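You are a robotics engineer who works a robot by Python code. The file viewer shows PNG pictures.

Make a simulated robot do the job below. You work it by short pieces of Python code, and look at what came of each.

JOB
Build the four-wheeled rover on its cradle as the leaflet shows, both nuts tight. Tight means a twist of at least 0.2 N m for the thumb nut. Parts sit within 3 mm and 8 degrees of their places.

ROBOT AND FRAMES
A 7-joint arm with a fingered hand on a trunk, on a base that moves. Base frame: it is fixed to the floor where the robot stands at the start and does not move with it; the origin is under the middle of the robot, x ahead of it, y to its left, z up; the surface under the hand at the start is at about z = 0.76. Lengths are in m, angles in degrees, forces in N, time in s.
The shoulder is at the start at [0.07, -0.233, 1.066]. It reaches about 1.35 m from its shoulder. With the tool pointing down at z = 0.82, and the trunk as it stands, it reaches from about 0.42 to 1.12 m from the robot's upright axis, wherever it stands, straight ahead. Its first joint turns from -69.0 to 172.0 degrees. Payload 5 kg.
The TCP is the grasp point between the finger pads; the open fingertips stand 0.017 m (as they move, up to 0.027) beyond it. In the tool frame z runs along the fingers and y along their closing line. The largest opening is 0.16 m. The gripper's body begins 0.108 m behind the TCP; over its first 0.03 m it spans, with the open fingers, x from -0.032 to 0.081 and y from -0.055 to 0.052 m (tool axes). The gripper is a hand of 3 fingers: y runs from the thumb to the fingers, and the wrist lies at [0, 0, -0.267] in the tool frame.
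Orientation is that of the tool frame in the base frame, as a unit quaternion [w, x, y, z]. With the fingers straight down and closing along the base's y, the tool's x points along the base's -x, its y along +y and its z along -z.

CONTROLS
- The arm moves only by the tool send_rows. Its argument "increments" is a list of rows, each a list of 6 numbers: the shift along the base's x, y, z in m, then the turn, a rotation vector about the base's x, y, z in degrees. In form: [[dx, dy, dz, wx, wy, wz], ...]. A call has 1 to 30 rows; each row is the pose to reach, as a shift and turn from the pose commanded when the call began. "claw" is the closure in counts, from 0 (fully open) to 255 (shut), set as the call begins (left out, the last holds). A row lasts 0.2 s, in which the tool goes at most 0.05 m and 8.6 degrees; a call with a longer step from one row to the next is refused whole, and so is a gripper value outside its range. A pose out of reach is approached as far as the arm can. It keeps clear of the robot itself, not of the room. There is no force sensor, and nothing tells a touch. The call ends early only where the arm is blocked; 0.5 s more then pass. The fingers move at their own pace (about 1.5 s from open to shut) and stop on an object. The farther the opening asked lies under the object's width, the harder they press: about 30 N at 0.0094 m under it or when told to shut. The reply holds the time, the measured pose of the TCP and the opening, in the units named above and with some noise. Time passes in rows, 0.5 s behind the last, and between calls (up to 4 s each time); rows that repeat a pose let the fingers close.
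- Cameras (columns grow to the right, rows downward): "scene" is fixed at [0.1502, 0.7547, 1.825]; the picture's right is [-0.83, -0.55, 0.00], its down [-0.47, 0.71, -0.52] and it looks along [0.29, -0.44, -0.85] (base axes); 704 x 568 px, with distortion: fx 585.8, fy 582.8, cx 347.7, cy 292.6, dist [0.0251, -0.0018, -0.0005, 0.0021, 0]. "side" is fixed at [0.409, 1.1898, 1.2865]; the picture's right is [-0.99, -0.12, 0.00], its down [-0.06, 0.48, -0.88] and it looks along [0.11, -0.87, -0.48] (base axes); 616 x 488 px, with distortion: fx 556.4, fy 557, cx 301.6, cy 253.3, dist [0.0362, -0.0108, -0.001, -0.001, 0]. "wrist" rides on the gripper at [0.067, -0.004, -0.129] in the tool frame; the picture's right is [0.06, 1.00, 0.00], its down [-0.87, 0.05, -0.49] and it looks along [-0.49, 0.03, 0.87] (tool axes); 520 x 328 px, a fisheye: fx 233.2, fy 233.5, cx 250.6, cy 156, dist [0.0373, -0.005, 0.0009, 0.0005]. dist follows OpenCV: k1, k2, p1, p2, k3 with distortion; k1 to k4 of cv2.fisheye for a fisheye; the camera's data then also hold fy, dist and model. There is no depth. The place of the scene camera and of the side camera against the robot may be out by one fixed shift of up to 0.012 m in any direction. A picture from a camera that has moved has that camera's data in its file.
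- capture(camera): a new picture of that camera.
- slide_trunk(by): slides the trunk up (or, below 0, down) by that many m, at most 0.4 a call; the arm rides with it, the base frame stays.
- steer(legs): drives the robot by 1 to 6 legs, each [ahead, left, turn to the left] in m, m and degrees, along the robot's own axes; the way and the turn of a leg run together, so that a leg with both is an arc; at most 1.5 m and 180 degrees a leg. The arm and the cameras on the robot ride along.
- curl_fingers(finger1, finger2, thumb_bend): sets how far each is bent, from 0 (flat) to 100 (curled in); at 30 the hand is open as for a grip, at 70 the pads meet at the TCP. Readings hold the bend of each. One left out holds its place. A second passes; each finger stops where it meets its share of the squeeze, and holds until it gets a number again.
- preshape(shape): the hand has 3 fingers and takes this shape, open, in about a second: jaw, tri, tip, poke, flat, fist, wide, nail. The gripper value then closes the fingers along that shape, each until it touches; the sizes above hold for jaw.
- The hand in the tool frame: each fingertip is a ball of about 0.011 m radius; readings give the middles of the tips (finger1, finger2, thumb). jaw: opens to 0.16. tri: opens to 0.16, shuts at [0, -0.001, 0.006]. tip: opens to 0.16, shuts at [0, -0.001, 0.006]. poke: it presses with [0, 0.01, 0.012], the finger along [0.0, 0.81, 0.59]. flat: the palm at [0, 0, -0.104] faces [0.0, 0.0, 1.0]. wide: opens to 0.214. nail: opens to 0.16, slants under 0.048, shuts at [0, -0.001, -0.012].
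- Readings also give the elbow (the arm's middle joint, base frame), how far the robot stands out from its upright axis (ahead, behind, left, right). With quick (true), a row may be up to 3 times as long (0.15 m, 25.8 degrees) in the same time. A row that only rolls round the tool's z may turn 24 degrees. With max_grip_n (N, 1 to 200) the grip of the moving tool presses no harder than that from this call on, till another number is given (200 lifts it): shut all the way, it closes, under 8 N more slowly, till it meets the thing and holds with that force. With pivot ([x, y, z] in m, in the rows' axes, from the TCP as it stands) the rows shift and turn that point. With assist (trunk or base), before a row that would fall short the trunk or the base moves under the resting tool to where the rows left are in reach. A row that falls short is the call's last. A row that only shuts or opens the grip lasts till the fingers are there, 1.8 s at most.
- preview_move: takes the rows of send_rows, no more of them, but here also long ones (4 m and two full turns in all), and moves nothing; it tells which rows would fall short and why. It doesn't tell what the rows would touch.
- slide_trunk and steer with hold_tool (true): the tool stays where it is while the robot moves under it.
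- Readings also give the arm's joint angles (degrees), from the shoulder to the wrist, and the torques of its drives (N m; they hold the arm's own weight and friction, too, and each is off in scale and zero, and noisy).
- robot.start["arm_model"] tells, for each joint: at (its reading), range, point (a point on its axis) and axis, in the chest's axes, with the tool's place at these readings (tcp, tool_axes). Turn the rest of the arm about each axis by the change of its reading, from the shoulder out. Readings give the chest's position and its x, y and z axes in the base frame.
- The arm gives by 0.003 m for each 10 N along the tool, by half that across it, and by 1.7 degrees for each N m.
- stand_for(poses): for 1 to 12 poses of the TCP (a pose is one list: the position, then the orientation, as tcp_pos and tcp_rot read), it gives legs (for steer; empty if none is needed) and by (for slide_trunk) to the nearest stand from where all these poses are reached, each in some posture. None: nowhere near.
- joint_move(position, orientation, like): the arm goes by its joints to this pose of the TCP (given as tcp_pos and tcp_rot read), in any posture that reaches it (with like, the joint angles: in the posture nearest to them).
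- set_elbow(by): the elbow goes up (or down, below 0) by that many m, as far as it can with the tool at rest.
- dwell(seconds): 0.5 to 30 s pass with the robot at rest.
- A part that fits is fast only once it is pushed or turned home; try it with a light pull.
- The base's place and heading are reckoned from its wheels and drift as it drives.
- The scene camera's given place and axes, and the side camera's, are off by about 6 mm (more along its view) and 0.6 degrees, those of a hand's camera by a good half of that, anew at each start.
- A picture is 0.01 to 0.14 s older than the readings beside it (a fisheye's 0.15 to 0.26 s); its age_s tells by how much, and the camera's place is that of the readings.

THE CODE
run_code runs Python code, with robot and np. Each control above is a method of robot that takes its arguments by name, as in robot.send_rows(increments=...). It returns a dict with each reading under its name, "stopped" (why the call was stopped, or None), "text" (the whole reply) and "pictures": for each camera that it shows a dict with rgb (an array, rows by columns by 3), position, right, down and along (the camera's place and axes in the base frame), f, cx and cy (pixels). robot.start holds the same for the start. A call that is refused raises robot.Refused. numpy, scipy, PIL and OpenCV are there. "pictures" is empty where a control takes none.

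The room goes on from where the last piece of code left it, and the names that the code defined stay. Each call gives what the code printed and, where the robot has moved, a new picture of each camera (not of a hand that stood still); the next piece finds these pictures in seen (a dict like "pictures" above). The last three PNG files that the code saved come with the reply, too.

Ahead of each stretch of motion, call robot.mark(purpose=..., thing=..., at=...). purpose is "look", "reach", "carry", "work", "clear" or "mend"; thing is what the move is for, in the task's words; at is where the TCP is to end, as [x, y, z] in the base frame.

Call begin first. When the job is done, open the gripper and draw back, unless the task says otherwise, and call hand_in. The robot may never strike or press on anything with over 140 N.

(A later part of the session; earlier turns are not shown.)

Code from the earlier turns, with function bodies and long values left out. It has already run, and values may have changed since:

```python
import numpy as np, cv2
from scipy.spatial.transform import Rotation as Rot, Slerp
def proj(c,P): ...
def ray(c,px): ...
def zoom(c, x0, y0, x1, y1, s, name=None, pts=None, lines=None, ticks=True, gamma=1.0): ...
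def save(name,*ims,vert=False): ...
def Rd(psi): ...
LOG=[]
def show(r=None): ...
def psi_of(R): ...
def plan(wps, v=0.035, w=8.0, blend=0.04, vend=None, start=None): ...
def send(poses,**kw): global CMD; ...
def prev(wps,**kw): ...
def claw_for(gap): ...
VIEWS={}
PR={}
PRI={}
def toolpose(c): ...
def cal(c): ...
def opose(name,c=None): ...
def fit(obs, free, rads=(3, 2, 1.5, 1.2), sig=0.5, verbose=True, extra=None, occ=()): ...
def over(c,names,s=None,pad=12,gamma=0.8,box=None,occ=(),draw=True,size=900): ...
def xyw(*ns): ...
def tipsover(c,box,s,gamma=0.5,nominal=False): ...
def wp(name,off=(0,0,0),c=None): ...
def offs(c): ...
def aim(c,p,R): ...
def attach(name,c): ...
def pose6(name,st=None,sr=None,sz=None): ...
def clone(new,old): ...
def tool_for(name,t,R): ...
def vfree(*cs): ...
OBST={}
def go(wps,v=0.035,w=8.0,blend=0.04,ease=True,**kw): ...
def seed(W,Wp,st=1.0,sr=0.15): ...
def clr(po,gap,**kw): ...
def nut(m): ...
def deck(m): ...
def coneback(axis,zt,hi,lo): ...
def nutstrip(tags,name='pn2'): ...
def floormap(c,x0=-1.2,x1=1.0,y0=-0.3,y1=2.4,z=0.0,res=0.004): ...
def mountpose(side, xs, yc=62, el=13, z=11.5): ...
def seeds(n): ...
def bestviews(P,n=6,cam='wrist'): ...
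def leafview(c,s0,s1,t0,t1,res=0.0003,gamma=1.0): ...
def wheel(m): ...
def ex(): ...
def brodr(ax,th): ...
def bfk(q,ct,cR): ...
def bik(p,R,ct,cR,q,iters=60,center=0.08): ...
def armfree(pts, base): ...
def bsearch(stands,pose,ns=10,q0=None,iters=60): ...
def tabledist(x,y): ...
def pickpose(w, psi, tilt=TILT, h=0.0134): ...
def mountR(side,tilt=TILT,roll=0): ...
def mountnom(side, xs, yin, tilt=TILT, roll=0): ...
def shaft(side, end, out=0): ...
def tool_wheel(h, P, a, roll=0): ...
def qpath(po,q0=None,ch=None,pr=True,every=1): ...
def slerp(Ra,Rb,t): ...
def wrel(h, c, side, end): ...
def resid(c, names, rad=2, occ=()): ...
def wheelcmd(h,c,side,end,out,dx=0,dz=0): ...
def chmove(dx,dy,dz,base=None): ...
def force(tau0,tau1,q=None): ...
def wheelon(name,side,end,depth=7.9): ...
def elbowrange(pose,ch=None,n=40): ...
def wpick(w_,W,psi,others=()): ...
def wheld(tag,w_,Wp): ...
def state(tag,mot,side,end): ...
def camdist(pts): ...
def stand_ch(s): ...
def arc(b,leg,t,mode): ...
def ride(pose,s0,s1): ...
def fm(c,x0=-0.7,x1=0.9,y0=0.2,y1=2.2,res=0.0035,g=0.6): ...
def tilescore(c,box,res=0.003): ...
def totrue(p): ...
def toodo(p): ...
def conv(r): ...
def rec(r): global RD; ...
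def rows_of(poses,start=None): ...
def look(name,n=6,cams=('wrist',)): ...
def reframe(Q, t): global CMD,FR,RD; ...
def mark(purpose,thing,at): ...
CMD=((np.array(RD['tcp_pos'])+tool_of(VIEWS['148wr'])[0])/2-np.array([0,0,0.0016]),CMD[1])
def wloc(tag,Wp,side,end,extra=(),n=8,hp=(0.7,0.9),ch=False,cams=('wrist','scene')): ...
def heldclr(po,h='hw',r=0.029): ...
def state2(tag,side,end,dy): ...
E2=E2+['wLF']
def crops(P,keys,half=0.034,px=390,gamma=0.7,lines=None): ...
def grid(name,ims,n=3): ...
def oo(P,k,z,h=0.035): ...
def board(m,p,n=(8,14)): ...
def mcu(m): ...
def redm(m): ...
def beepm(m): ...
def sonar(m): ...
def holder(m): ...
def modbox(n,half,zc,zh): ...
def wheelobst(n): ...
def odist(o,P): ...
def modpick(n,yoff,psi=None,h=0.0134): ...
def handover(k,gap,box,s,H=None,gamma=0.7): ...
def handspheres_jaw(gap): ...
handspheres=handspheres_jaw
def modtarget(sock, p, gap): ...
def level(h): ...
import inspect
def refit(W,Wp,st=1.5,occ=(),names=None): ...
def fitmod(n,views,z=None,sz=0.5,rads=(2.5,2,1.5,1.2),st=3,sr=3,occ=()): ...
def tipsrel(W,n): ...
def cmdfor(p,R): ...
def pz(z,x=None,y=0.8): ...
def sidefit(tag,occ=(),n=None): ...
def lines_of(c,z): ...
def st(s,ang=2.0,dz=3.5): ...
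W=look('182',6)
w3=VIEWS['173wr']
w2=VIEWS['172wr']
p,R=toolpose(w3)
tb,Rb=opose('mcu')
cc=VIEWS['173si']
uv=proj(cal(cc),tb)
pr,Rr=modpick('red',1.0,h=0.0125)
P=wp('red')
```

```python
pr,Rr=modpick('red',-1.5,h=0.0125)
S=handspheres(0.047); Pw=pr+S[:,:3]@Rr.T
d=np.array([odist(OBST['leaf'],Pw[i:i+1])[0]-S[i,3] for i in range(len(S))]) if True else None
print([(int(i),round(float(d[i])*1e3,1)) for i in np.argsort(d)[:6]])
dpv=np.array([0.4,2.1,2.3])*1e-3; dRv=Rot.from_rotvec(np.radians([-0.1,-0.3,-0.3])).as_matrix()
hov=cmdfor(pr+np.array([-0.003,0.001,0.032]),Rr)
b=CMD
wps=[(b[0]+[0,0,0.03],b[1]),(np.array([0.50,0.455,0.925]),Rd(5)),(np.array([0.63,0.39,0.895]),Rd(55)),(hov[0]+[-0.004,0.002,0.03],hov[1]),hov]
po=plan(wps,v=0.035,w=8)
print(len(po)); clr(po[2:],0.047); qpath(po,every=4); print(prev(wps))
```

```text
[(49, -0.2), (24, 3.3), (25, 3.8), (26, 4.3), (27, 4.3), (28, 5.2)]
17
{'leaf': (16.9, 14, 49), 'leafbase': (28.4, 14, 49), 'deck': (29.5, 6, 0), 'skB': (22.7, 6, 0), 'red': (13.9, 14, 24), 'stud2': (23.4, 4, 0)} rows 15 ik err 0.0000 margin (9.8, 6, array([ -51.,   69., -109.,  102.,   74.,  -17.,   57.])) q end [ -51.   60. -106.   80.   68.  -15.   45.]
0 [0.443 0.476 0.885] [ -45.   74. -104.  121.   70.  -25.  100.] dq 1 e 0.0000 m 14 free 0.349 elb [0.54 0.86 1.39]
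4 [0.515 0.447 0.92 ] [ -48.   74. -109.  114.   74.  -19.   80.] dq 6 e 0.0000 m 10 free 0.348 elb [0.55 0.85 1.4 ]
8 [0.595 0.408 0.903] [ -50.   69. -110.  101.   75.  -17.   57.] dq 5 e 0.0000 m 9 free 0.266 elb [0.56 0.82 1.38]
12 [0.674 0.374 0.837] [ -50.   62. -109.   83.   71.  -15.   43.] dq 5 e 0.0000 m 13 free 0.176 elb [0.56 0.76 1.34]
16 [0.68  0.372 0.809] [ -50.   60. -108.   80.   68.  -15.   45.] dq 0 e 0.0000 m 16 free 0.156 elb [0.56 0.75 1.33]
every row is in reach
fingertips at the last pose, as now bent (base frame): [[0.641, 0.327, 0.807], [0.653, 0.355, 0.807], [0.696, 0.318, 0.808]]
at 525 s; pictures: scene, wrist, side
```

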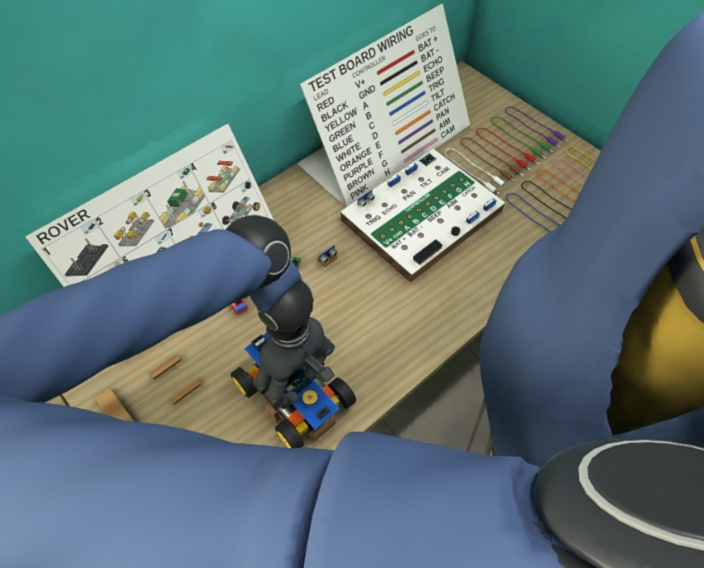

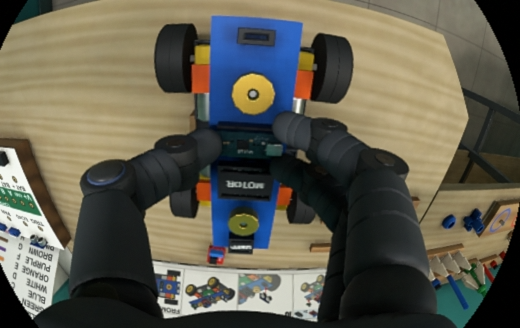

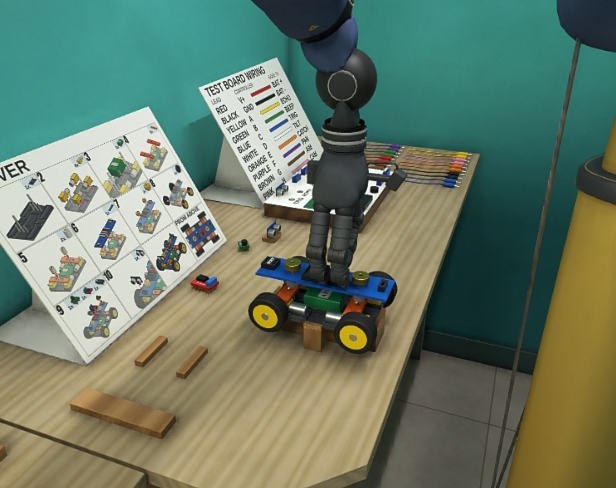

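```python
b=CMD
mark('work','controller module',b[0]+[0,0,0.008])
send([chmove(0,0,d,b) for d in (2.5,5,7,8)])
show(); print(force(np.array(VIEWS['182wr']['rd']['joint torques']),RD['joint torques']))
Wc=look('186',6); refit(Wc,W,st=2.5,occ=['pm']); fitmod('pm',[Wc],z=14.5,sz=3.0); tipsrel(Wc,'pm')
print('height at x=socket centre', PR['pm.z']+(PR['pm.x']-PR['d.cx'])/0.56)
save('a.png',tipsover(Wc,(190,95,310,185),7.5))
```

```text
t 526.3 stop None p [0.4423 0.4756 0.8833] psi -14.35 z [ 0.0006  0.006  -1.    ] gap 0.0344 q [-45.3, 73.4, -103.5, 120.7, 70.0, -25.4, 99.4] 
  tau [-23.22, 26.35, -16.7, 5.59, -0.1, 0.02, -0.23] tips [[0.0148, 0.0269, 0.0055], [-0.0146, 0.0284, 0.0074], [-0.0009, -0.03, 0.0061]] base [np.float64(-0.1186), np.float64(0.47), 126.56] chest [-0.1107, 0.4719, 1.5207]
[-0.5  0.2 -0.8]
186 tool [0.4441 0.4759 0.8835] psi -14.41 z [ 0.003   0.0074 -1.    ] meas-cmd mm [1.28 0.37 2.48] deg [-0.18 -0.37 -0.07] gap 0.0344
186wr n784 med0.37

offs [0.6  3.36 0.73] [-0.38 -0.59 -0.13]
186wr n82 med0.19
pm.x -20.35(0.48), pm.y -0.14(0.16), pm.z 14.98(0.97), pm.yaw 0.44(0.93), pm.rx 1.01(1.87), pm.ry -1.32(1.25)
tip in part [-13.8  27.7   3.8] in deck [-34.5  27.4  18.9]
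tip in part [15.5 29.1  1.3] in deck [-5.1 29.  17.2]
tip in part [  1.6 -29.2   3.6] in deck [-18.6 -29.4  18.1]
height at x=socket centre 14.133165783031568
at 526 s; pictures: scene, wrist, side, a.png
```

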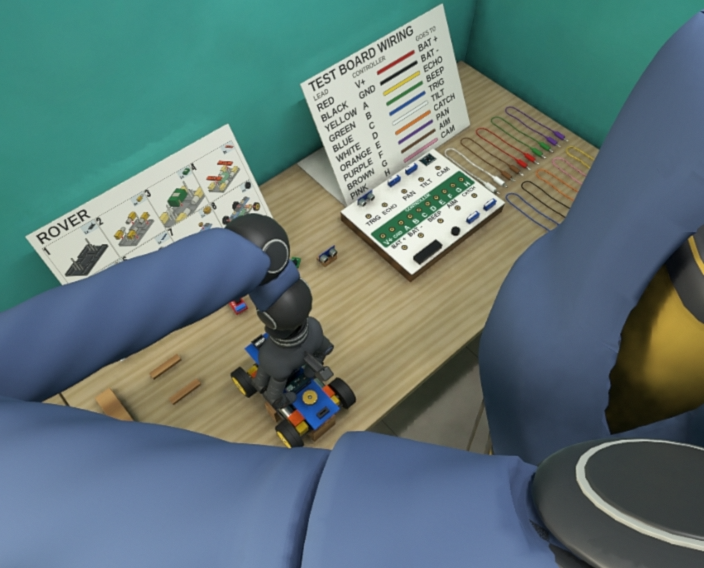

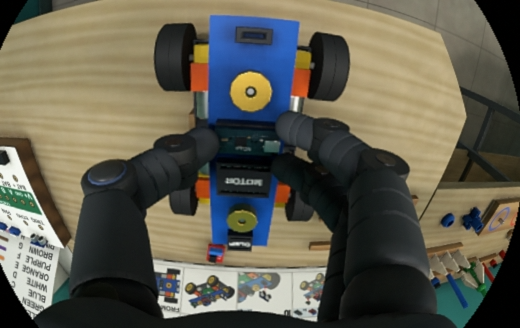

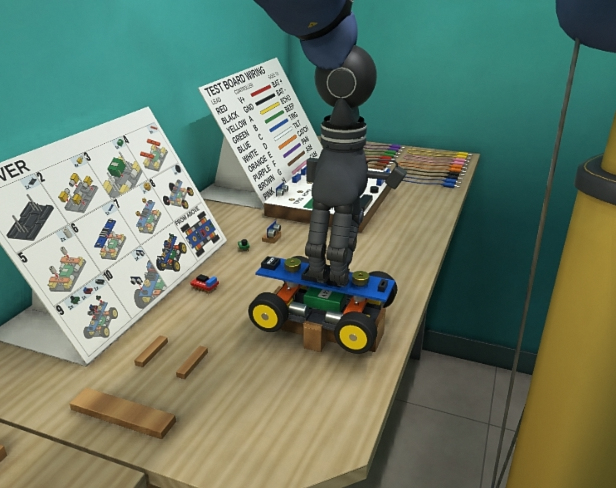

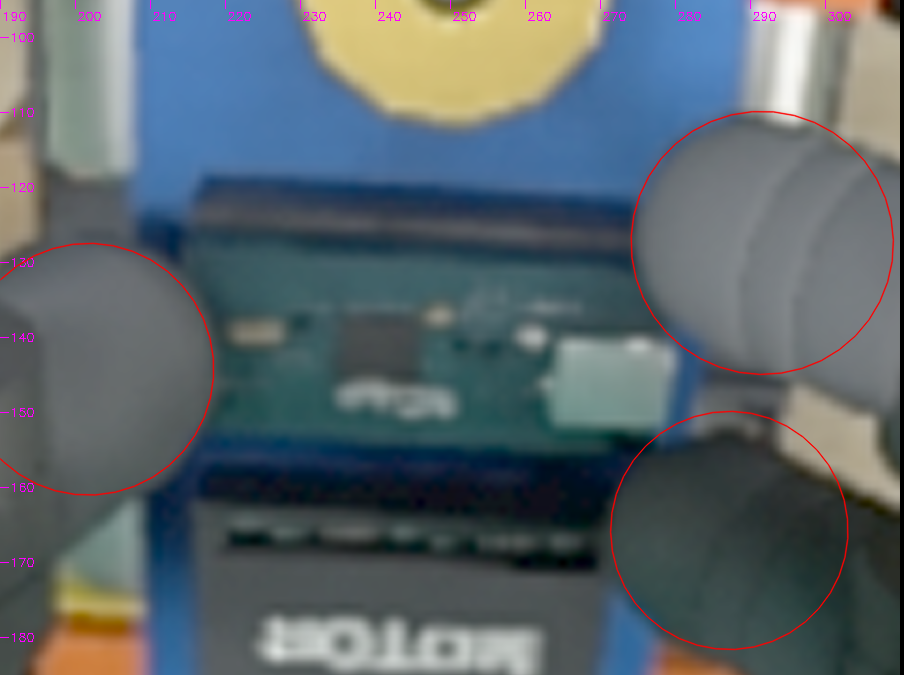

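```python
b=CMD
for k,v in dict(x=PR['d.cx'],y=-0.3,z=14.3,yaw=0,rx=0,ry=0).items(): PR['pm.'+k]=v
if 'pm' not in E2: E2.append('pm')
wps=[(b[0]+[0,0,0.025],b[1]),(np.array([0.50,0.455,0.925]),Rd(5)),(np.array([0.63,0.39,0.895]),Rd(55)),(hov[0]+[-0.004,0.002,0.03],hov[1]),hov]
mark('reach','red driver module',hov[0])
go(wps,v=0.035,w=8,claw=claw_for(0.047),max_grip_n=30)
show()
W=look('187',8); look('187',12,('side','scene'))
print(W['rd']['fingertips'])
vn=vfree(W)
for k in vn[:3]: PRI[k]=(0,1.2)
save('a.png',over(W,['red'],box=(170,70,340,200),gamma=0.6))
```

```text
t 530.6 stop None p [0.6807 0.3728 0.8113] psi 67.94 z [ 0.0021  0.004  -1.    ] gap 0.0458 q [-49.3, 60.2, -109.0, 80.5, 69.5, -16.3, 44.4] 
  tau [-37.64, 26.15, -19.0, 3.64, -0.33, -0.07, -0.17] tips [[0.0147, 0.0341, 0.0066], [-0.0146, 0.0337, 0.0062], [-0.0001, -0.035, 0.0054]] base [np.float64(-0.1186), np.float64(0.47), 126.56] chest [-0.1099, 0.4713, 1.5203]
187 tool [0.6802 0.3723 0.8119] psi 67.88 z [ 0.0019  0.0035 -1.    ] meas-cmd mm [0.29 0.5  2.64] deg [ 0.1  -0.41 -0.21] gap 0.0458
[[0.0147, 0.0341, 0.0066], [-0.0146, 0.0337, 0.0062], [-0.0001, -0.035, 0.0054]]
at 531 s; pictures: scene, wrist, side, a.png
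```

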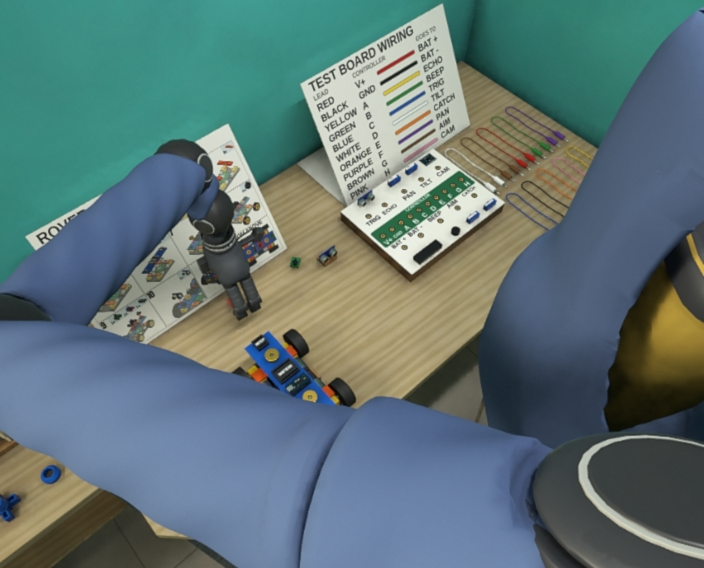

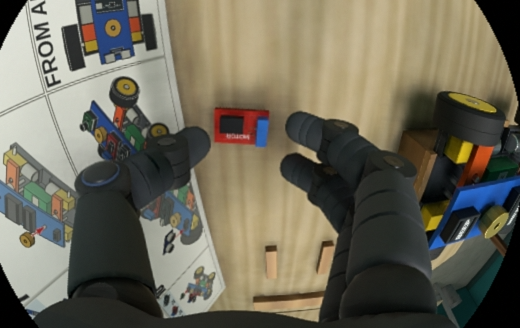

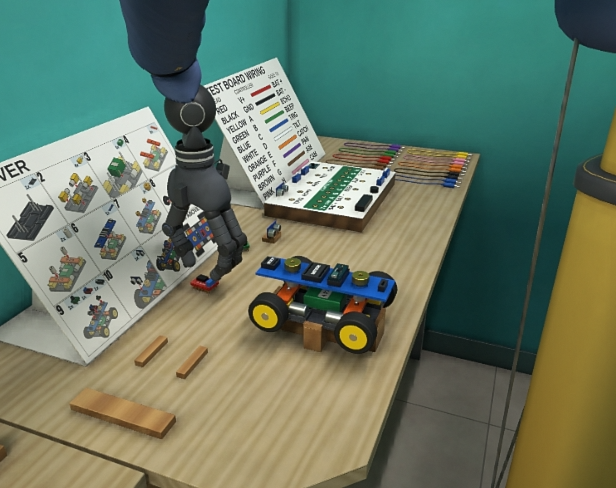

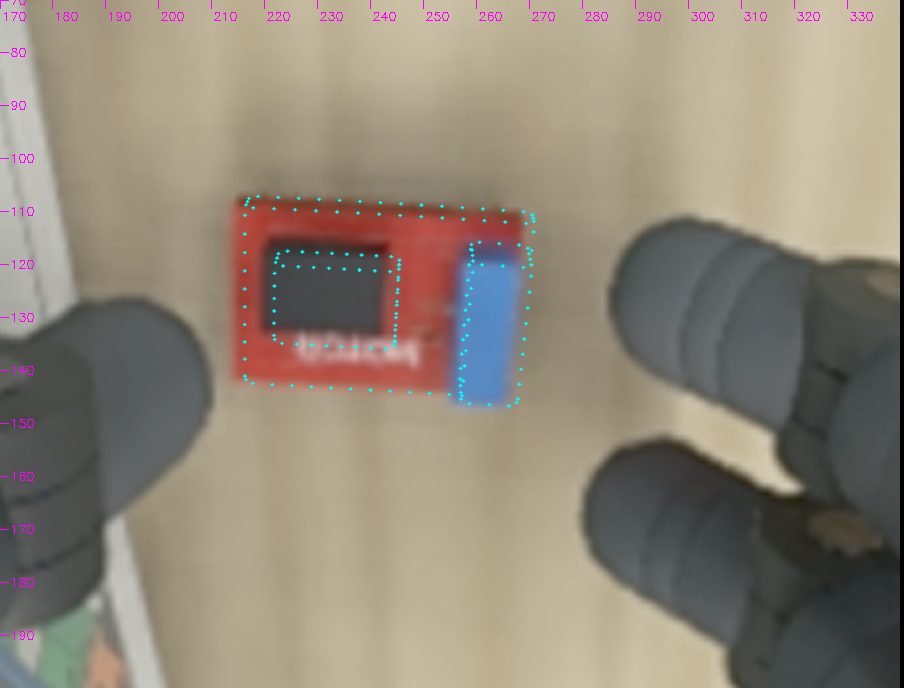

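```python
seed(W,VIEWS['172wr'],1.0)
fit([(W,['pd','pn1','pn2','ch','wRF','pm'])],vn,rads=(3,2,1.5,1.2),occ=E2)
print('offs',offs(W)[0]*1e3,np.degrees(Rot.from_matrix(offs(W)[1]).as_rotvec()))
for k in('rd.hx','rd.hw','rd.h0','rd.h1'): PRI[k]=(PR[k],2.0)
fit([(W,['red'])],xyw('red')+['rd.hx','rd.hw','rd.h0','rd.h1'],rads=(4,3,2,1.5,1.2))
# leaflet foot line on the table
d=cal(W); im=W['rgb'].astype(float).sum(2); pts=[]
for v in range(60,128,6):
    u0=int(175+(v-70)*0.155); row=im[v,u0-6:u0+8]; g=np.abs(np.diff(W['rgb'][v,u0-6:u0+8,2].astype(float))); i=np.argmax(g); pts.append((u0-6+i+0.5,v))
print(pts)
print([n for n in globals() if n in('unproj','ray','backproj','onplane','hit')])
c=sidefit('187')
save('a.png',over(W,['red'],box=(170,70,340,200),gamma=0.6))
save('b.png',zoom(cal(c),320,255,352,290,24,gamma=0.45),zoom(cal(c),320,255,352,290,24,gamma=0.45,lines=lines_of(c,14.3)))
```

```text
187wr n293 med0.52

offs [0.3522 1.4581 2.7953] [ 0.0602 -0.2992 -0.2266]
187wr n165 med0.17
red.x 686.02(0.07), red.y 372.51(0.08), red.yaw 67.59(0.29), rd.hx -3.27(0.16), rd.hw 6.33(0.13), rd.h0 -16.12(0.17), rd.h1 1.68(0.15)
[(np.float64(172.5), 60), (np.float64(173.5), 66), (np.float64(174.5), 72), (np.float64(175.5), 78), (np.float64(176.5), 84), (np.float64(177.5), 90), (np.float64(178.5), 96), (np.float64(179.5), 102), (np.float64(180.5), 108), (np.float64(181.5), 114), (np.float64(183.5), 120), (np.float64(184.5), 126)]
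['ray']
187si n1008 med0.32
at 531 s; pictures: a.png, b.png
```

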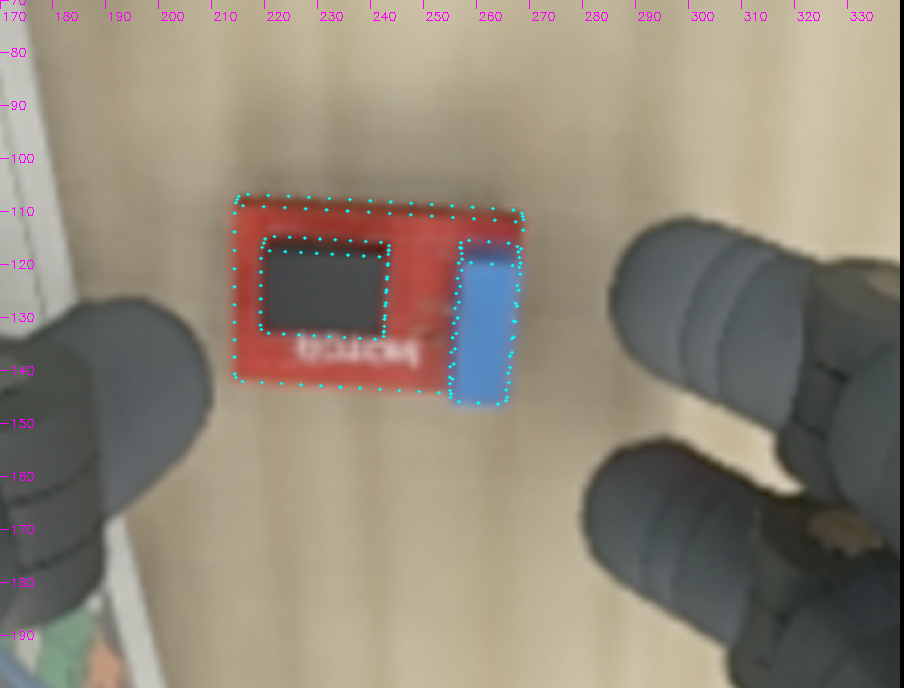

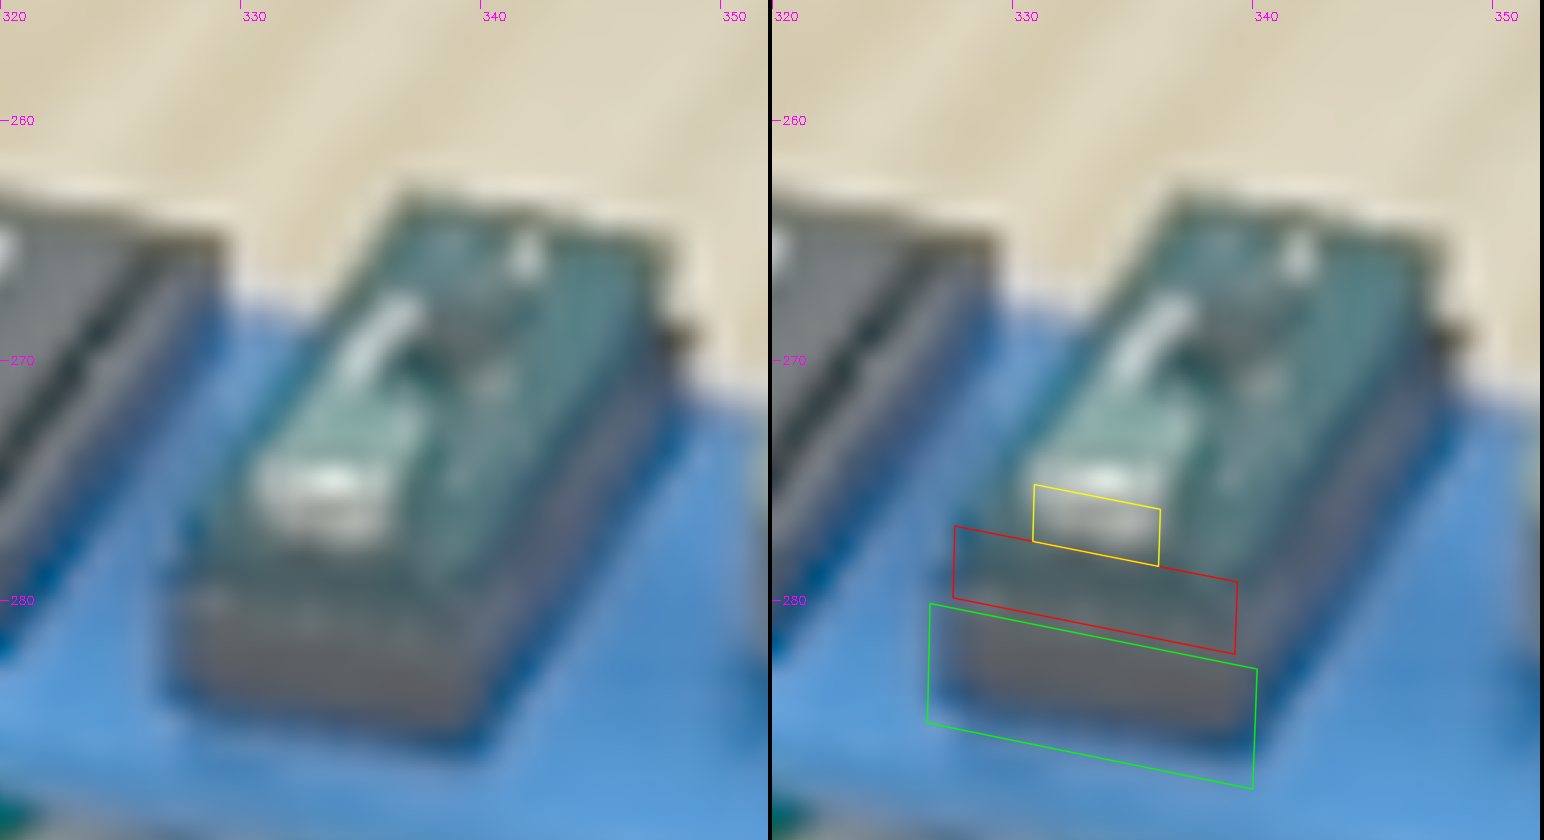

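```python
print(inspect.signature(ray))
def ontab(c,uv,z):
    d=cal(c); r=ray(d,np.array(uv,float)); r=np.asarray(r)
    if r.ndim>1 or len(r)==2: r=np.asarray(r[-1])
    return d['position']+r*(z-d['position'][2])/r[2]
tr,Rr_=opose('red')
for uv in pts[::2]:
    print(np.round(Rr_.T@(ontab(W,uv,0.762)-tr)*1e3,1), np.round(Rr_.T@(ontab(W,uv,0.765)-tr)*1e3,1))
save('a.png',zoom(W,140,40,230,240,4.5,gamma=0.8))
```

```text
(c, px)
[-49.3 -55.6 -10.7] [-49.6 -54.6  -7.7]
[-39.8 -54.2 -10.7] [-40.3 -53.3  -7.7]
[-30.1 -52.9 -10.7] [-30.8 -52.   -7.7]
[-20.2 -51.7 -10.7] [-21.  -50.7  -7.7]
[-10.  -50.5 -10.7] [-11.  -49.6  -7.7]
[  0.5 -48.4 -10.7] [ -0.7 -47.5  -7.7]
at 531 s; pictures: a.png
```

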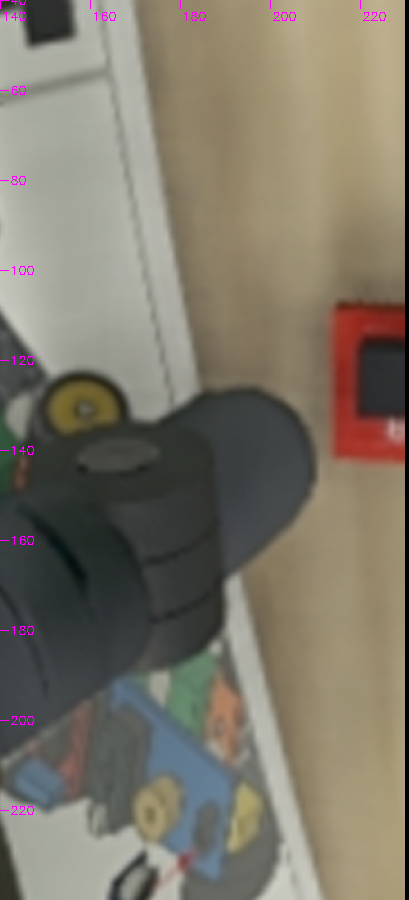

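```python
pr,Rr=modpick('red',-1.7,h=0.0125); pr[2]=0.7787
g=aim(W,pr,Rr); print(g[0],CMD[0])
mark('reach','red driver module',g[0])
T0=np.array(RD['joint torques'])
a=CMD
send([(a[0]+(g[0]-a[0])*np.array([sx,sx,s]),slerp(a[1],g[1],sx)) for sx,s in ((0.35,0.15),(0.75,0.4),(1,0.65),(1,0.83),(1,0.94),(1,1))])
show(); print(force(T0,RD['joint torques']))
Wp=W; W=look('188',8); vn=seed(W,Wp,1.0)
fit([(W,['red','pd','pn1','pn2','ch','wRF','pm'])],vn,rads=(3,2,1.5,1.2),occ=E2)
print('offs',offs(W)[0]*1e3,np.degrees(Rot.from_matrix(offs(W)[1]).as_rotvec())); tipsrel(W,'red')
save('a.png',over(W,['red'],box=(150,80,340,200),gamma=0.6))
```

```text
[0.6841 0.3717 0.7759] [0.6799 0.3718 0.8092]
t 532.0 stop None p [0.683  0.3701 0.7789] psi 67.43 z [-0.0023  0.0033 -1.    ] gap 0.0462 q [-48.5, 58.4, -107.5, 76.8, 66.7, -15.8, 47.1] 
  tau [-36.42, 24.5, -16.72, 3.2, -0.72, -0.13, -0.28] tips [[0.0146, 0.0338, 0.0064], [-0.0146, 0.0337, 0.0062], [-0.0001, -0.035, 0.0054]] base [np.float64(-0.1186), np.float64(0.47), 126.56] chest [-0.1101, 0.4713, 1.5204]
[ 0.8 -0.8 -4.9]
188 tool [0.6837 0.3728 0.7777] psi 67.51 z [-0.0038  0.0048 -1.    ] meas-cmd mm [-0.38  1.12  1.82] deg [ 0.34 -0.08 -0.31] gap 0.0462
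188wr n288 med0.28

offs [-0.2085  1.2169  4.0256] [ 0.253   0.0955 -0.4402]
tip in part [-14.9  36.    1.1] in deck [204.2 -51.  -83.6]
tip in part [14.3 35.8  1.3] in deck [208.4 -22.1 -83.4]
tip in part [ -0.5 -32.8   1.6] in deck [274.4 -46.  -83.1]
at 532 s; pictures: scene, wrist, side, a.png
```

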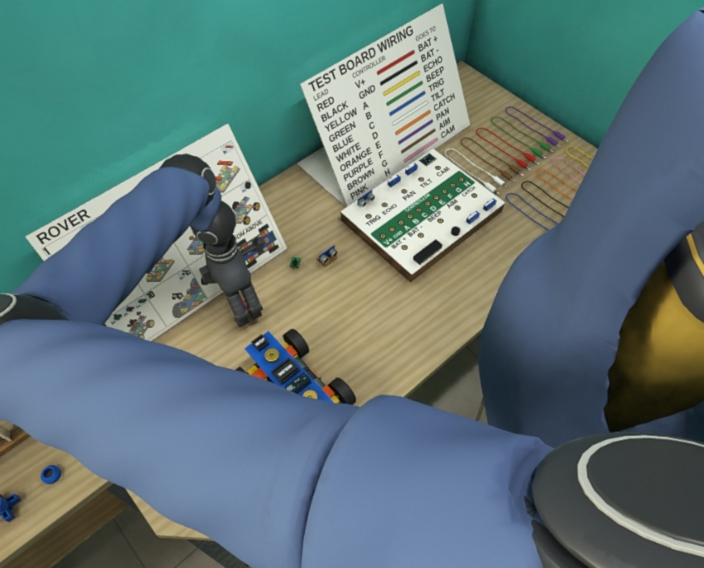

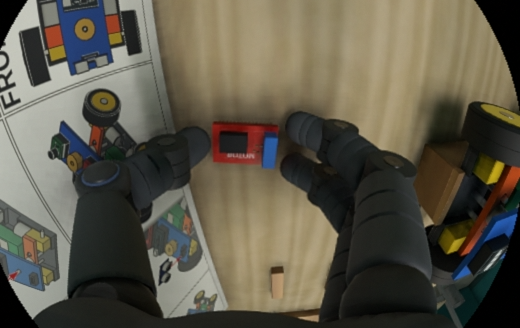

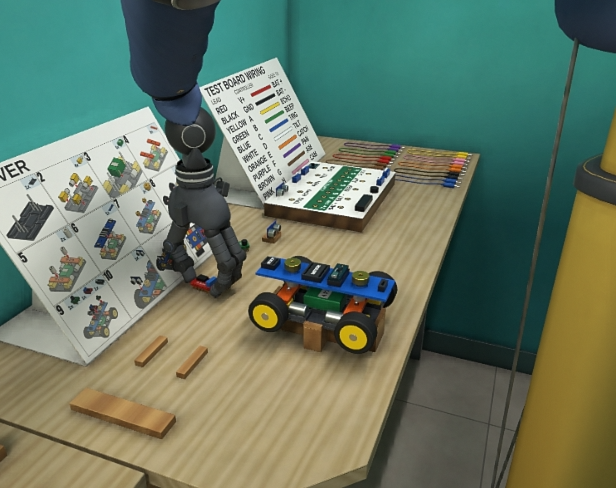

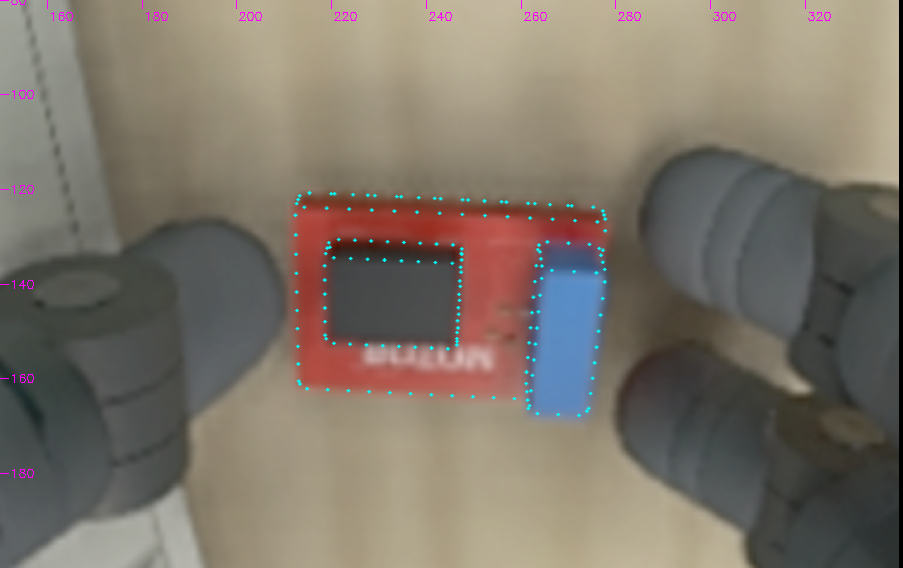

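```python
b=CMD; u=(b[0]+[0,0,0.001],b[1])
send([u,u],claw=claw_for(0.0372),max_grip_n=6)
show(); print(force(T0,RD['joint torques']))
Wp=W; W=look('189',8); vn=seed(W,Wp,0.7)
clone('hr','red'); attach('hr',Wp)
PR['hr.y']+=1.9
fr=pose6('hr',2,1.5)
fit([(W,['pd','pn1','pn2','ch','wRF','pm'])],vn,rads=(3,2,1.5,1.2),occ=E2)
fit([(W,['hr'])],fr,rads=(3,2,1.5,1.2))
print('offs',offs(W)[0]*1e3,np.degrees(Rot.from_matrix(offs(W)[1]).as_rotvec())); tipsrel(W,'hr')
save('a.png',over(W,['hr'],box=(150,80,340,200),gamma=0.6),tipsover(W,(150,80,340,200),4.7),vert=True)
```

```text
t 532.9 stop None p [0.6852 0.3716 0.78  ] psi 67.43 z [ 0.0005  0.0028 -1.    ] gap 0.0415 q [-48.5, 58.5, -107.5, 76.9, 66.7, -15.9, 47.1] 
  tau [-37.45, 26.73, -18.36, 3.49, -0.27, -0.21, -0.21] tips [[0.0146, 0.0299, 0.0054], [-0.0149, 0.0294, 0.0057], [0.0, -0.0309, 0.0039]] base [np.float64(-0.1186), np.float64(0.47), 126.56] chest [-0.1099, 0.4712, 1.5203]
[ 0.2  0.5 -0.5]
189 tool [0.6852 0.3723 0.7785] psi 67.54 z [-0.0016  0.005  -1.    ] meas-cmd mm [1.11 0.62 1.58] deg [ 0.35 -0.21 -0.28] gap 0.0415
189wr n121 med0.43

189wr n154 med0.23
hr.x 0.03(0.22), hr.y -0.17(0.08), hr.z -5.98(0.43), hr.yaw -0.04(0.34), hr.rx -0.26(0.70), hr.ry 0.05(0.54)
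offs [0.1964 2.0331 2.4263] [ 0.2516 -0.1975 -0.3897]
tip in part [-14.7  30.1   0.7] in deck [208.3 -50.7 -83.4]
tip in part [14.8 29.6  0.4] in deck [212.9 -21.5 -83.6]
tip in part [ -0.  -30.7   1.9] in deck [270.6 -44.6 -82. ]
at 533 s; pictures: scene, wrist, side, a.png
```

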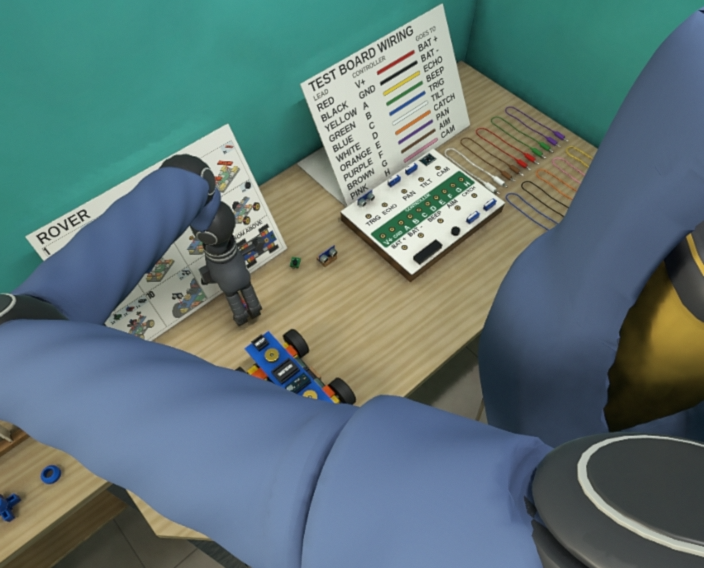

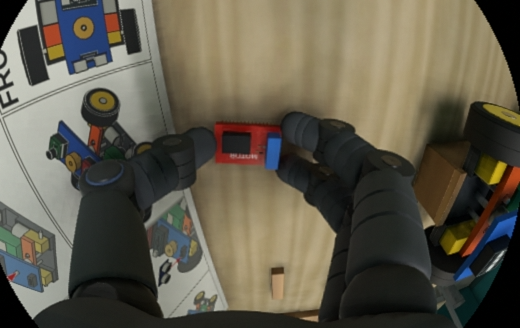

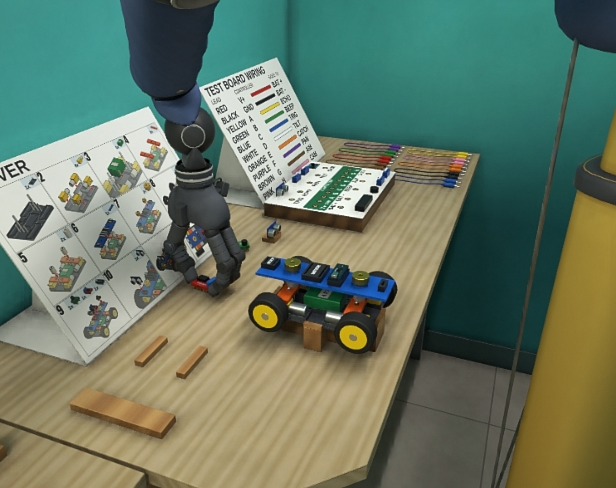

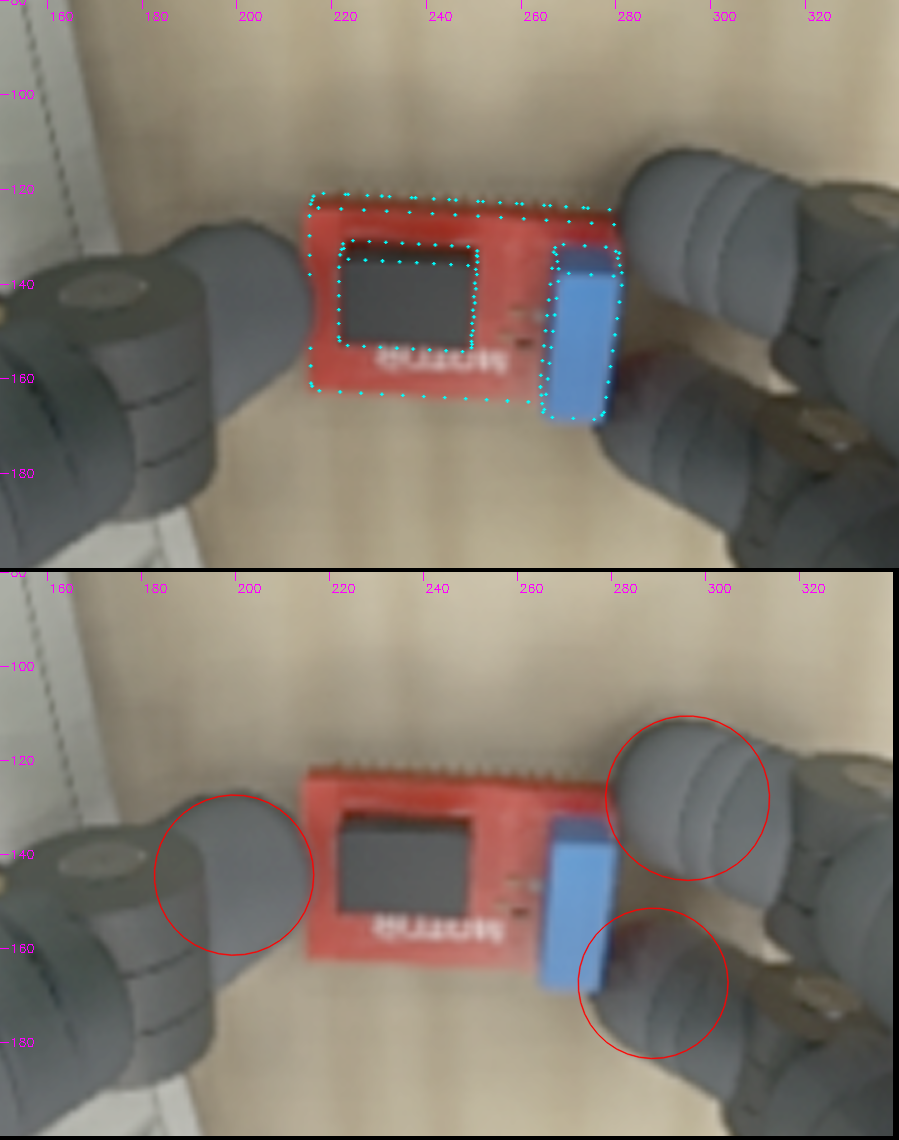

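```python
b=CMD
t,Rt=modtarget('m','rd',4.0); pT,RT=tool_for('hr',t,Rt); print(pT,psi_of(RT))
mark('carry','red driver module',pT)
send([(b[0]+np.array([-0.002*s,0.0007*s,0.02*s]),b[1]) for s in (0.2,0.6,1.0)])
show()
Wp=W; W=look('190',6); vn=seed(W,Wp,0.7)
h0={k:PR['hr.'+k] for k in('x','y','z','yaw','rx','ry')}
fit([(W,['hr'])],pose6('hr',2,1.5),rads=(3,2,1.5,1.2)); tipsrel(W,'hr')
save('a.png',zoom(Wp,180,100,320,185,6),zoom(W,180,100,320,185,6),vert=True)
```

```text
[0.4778 0.4695 0.8878] -14.591600547134238
t 533.9 stop None p [0.6822 0.373  0.8005] psi 67.43 z [ 0.0021  0.0039 -1.    ] gap 0.0399 q [-48.9, 59.7, -108.8, 79.3, 68.7, -16.2, 45.7] 
  tau [-37.42, 25.13, -18.85, 3.28, -0.19, -0.11, -0.19] tips [[0.0146, 0.0289, 0.0057], [-0.0149, 0.0294, 0.0059], [0.0, -0.0309, 0.0039]] base [np.float64(-0.1187), np.float64(0.47), 126.56] chest [-0.1094, 0.471, 1.5195]
190 tool [0.6808 0.3739 0.8006] psi 67.43 z [-0.0017  0.0052 -1.    ] meas-cmd mm [-1.29  1.46  3.69] deg [ 0.36 -0.2  -0.38] gap 0.0399
190wr n147 med0.21
hr.x 0.07(0.23), hr.y -0.95(0.08), hr.z -6.64(0.45), hr.yaw -0.34(0.36), hr.rx 0.76(0.72), hr.ry 0.19(0.52)
tip in part [-14.9  29.8   0.5] in deck [207.2 -50.6 -63.7]
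tip in part [14.6 30.4  0.4] in deck [210.8 -21.4 -63.8]
tip in part [  0.1 -29.9   3.1] in deck [268.5 -44.4 -62. ]
at 534 s; pictures: scene, wrist, side, a.png
```

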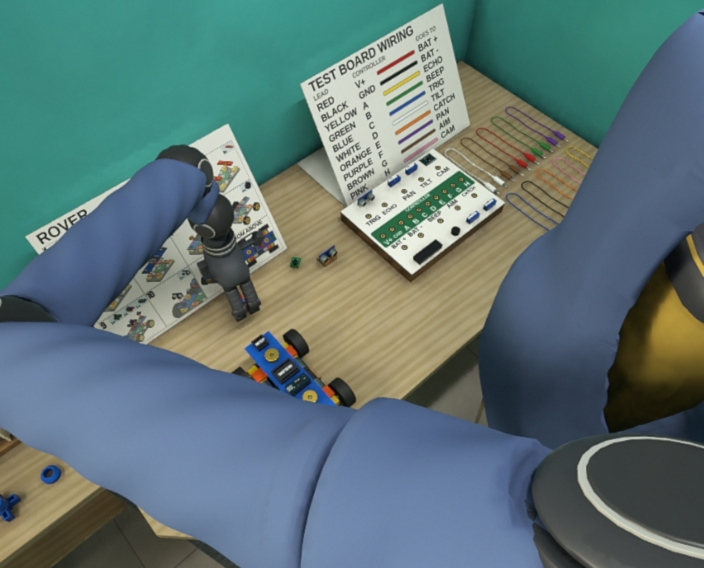

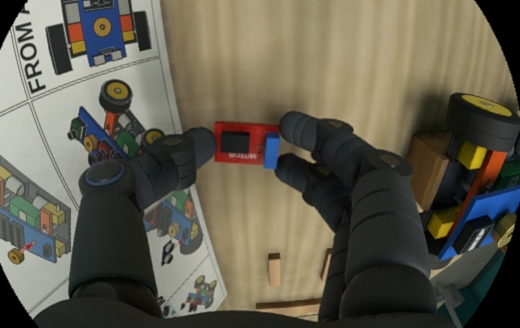

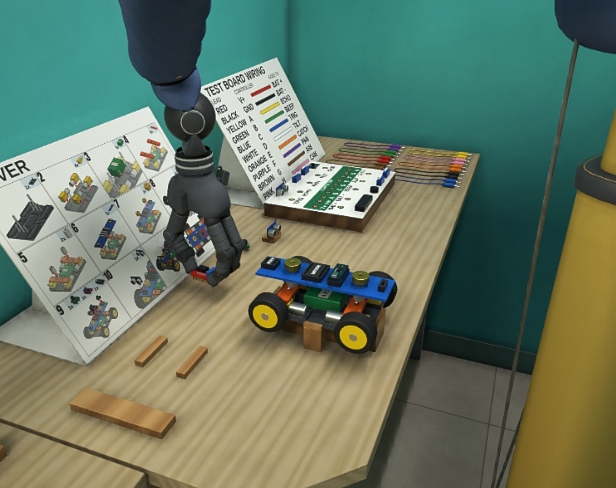

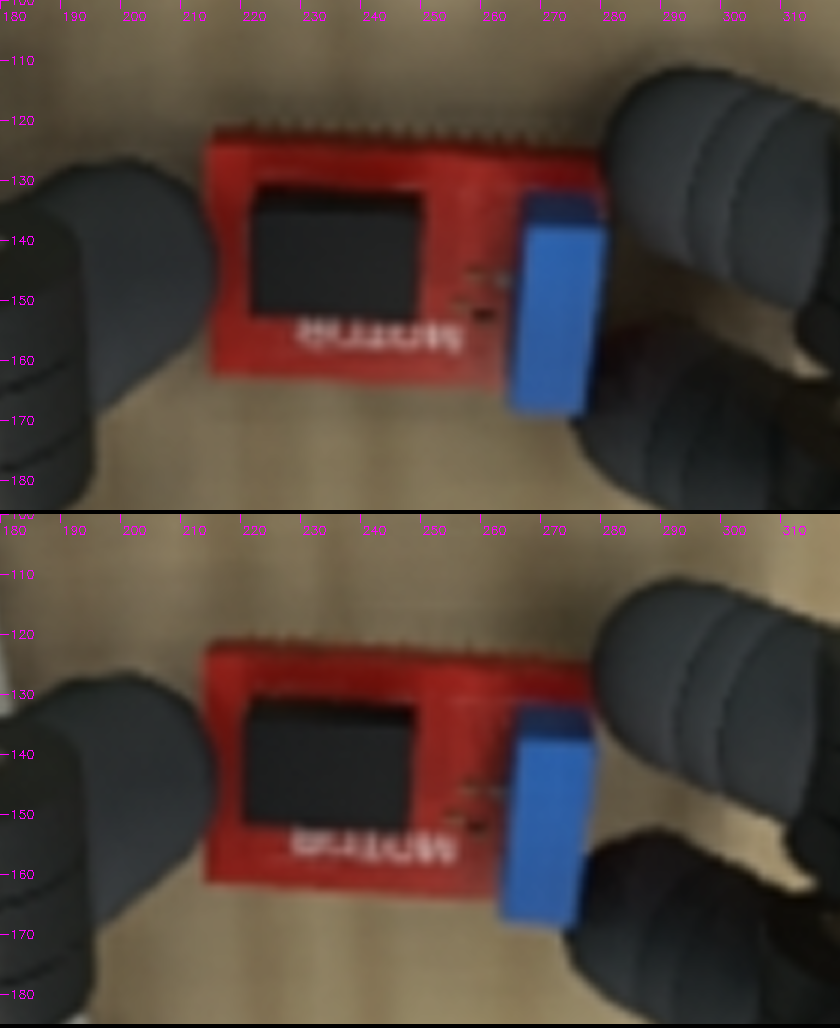

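```python
Wp=W; W=look('191',8); vn=seed(W,Wp,0.7)
fit([(W,['hr'])],pose6('hr',2,1.5),rads=(3,2,1.5,1.2)); tipsrel(W,'hr')
save('a.png',zoom(Wp,180,100,320,185,6),zoom(W,180,100,320,185,6),vert=True)
```

```text
191 tool [0.6808 0.3739 0.8006] psi 67.43 z [-0.0017  0.0052 -1.    ] meas-cmd mm [-1.29  1.46  3.69] deg [ 0.36 -0.2  -0.38] gap 0.0399
191wr n148 med0.20
hr.x 0.03(0.23), hr.y -0.91(0.08), hr.z -6.56(0.44), hr.yaw -0.24(0.36), hr.rx 1.07(0.71), hr.ry 0.22(0.52)
tip in part [-14.8  29.8   0.2] in deck [207.2 -50.6 -63.7]
tip in part [14.7 30.4  0.1] in deck [210.8 -21.4 -63.8]
tip in part [  0.1 -29.9   3.2] in deck [268.5 -44.4 -62. ]
at 534 s; pictures: a.png
```

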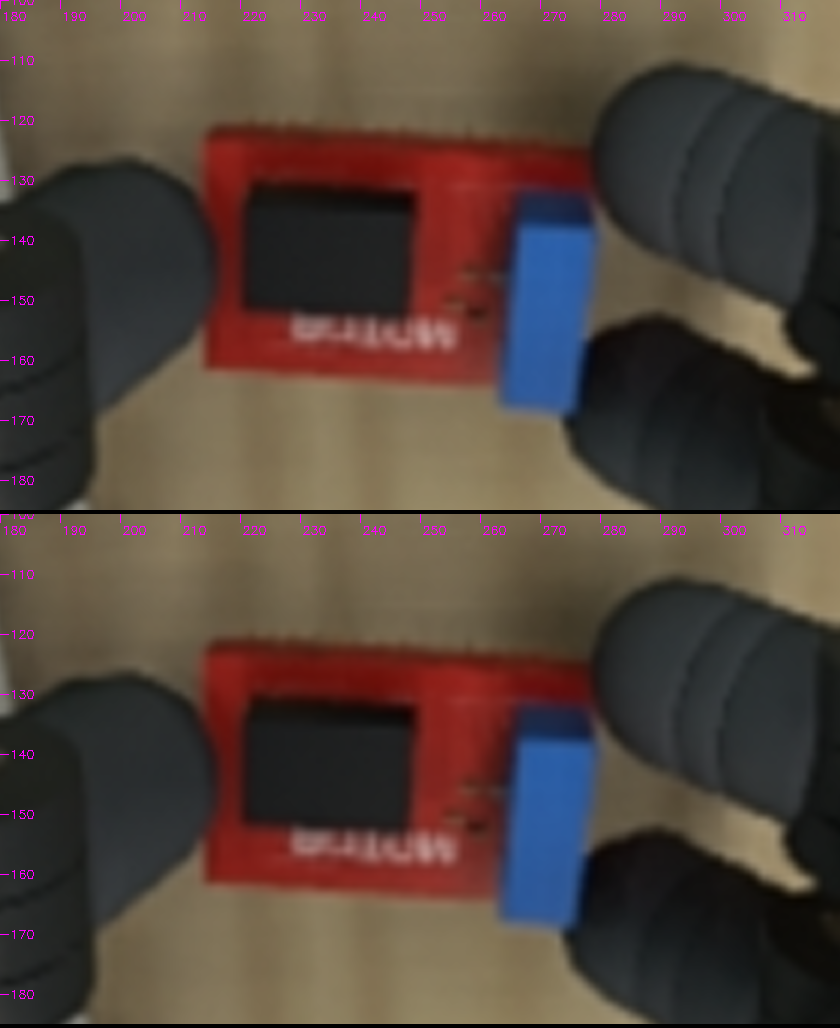

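```python
rec(robot.dwell(seconds=1.5)); RD['cmd']=CMD; show()
Wp=W; W=look('192',8); vn=seed(W,Wp,0.7)
fit([(W,['hr'])],pose6('hr',2,1.5),rads=(3,2,1.5,1.2)); tipsrel(W,'hr')
save('a.png',zoom(Wp,180,100,320,185,6),zoom(W,180,100,320,185,6),vert=True)
```

```text
t 535.4 stop None p [0.682  0.3731 0.8002] psi 67.43 z [ 0.0009  0.0056 -1.    ] gap 0.0399 q [-48.9, 59.7, -108.8, 79.3, 68.7, -16.2, 45.7] 
  tau [-37.31, 26.19, -18.98, 2.85, -0.32, -0.12, -0.26] tips [[0.0146, 0.0289, 0.0057], [-0.0149, 0.0294, 0.0059], [0.0, -0.0309, 0.0039]] base [np.float64(-0.1186), np.float64(0.47), 126.56] chest [-0.1093, 0.471, 1.5195]
192 tool [0.6807 0.3739 0.8003] psi 67.42 z [-0.0028  0.0057 -1.    ] meas-cmd mm [-1.42  1.52  3.4 ] deg [ 0.39 -0.14 -0.39] gap 0.0399
192wr n146 med0.19
hr.x 0.12(0.23), hr.y -0.89(0.08), hr.z -6.75(0.45), hr.yaw -0.06(0.35), hr.rx 1.34(0.71), hr.ry 0.23(0.52)
tip in part [-14.8  29.8   0.3] in deck [207.2 -50.6 -63.7]
tip in part [14.7 30.3  0.2] in deck [210.8 -21.4 -63.7]
tip in part [ -0.1 -29.9   3.5] in deck [268.4 -44.5 -62.1]
at 535 s; pictures: scene, wrist, side, a.png
```

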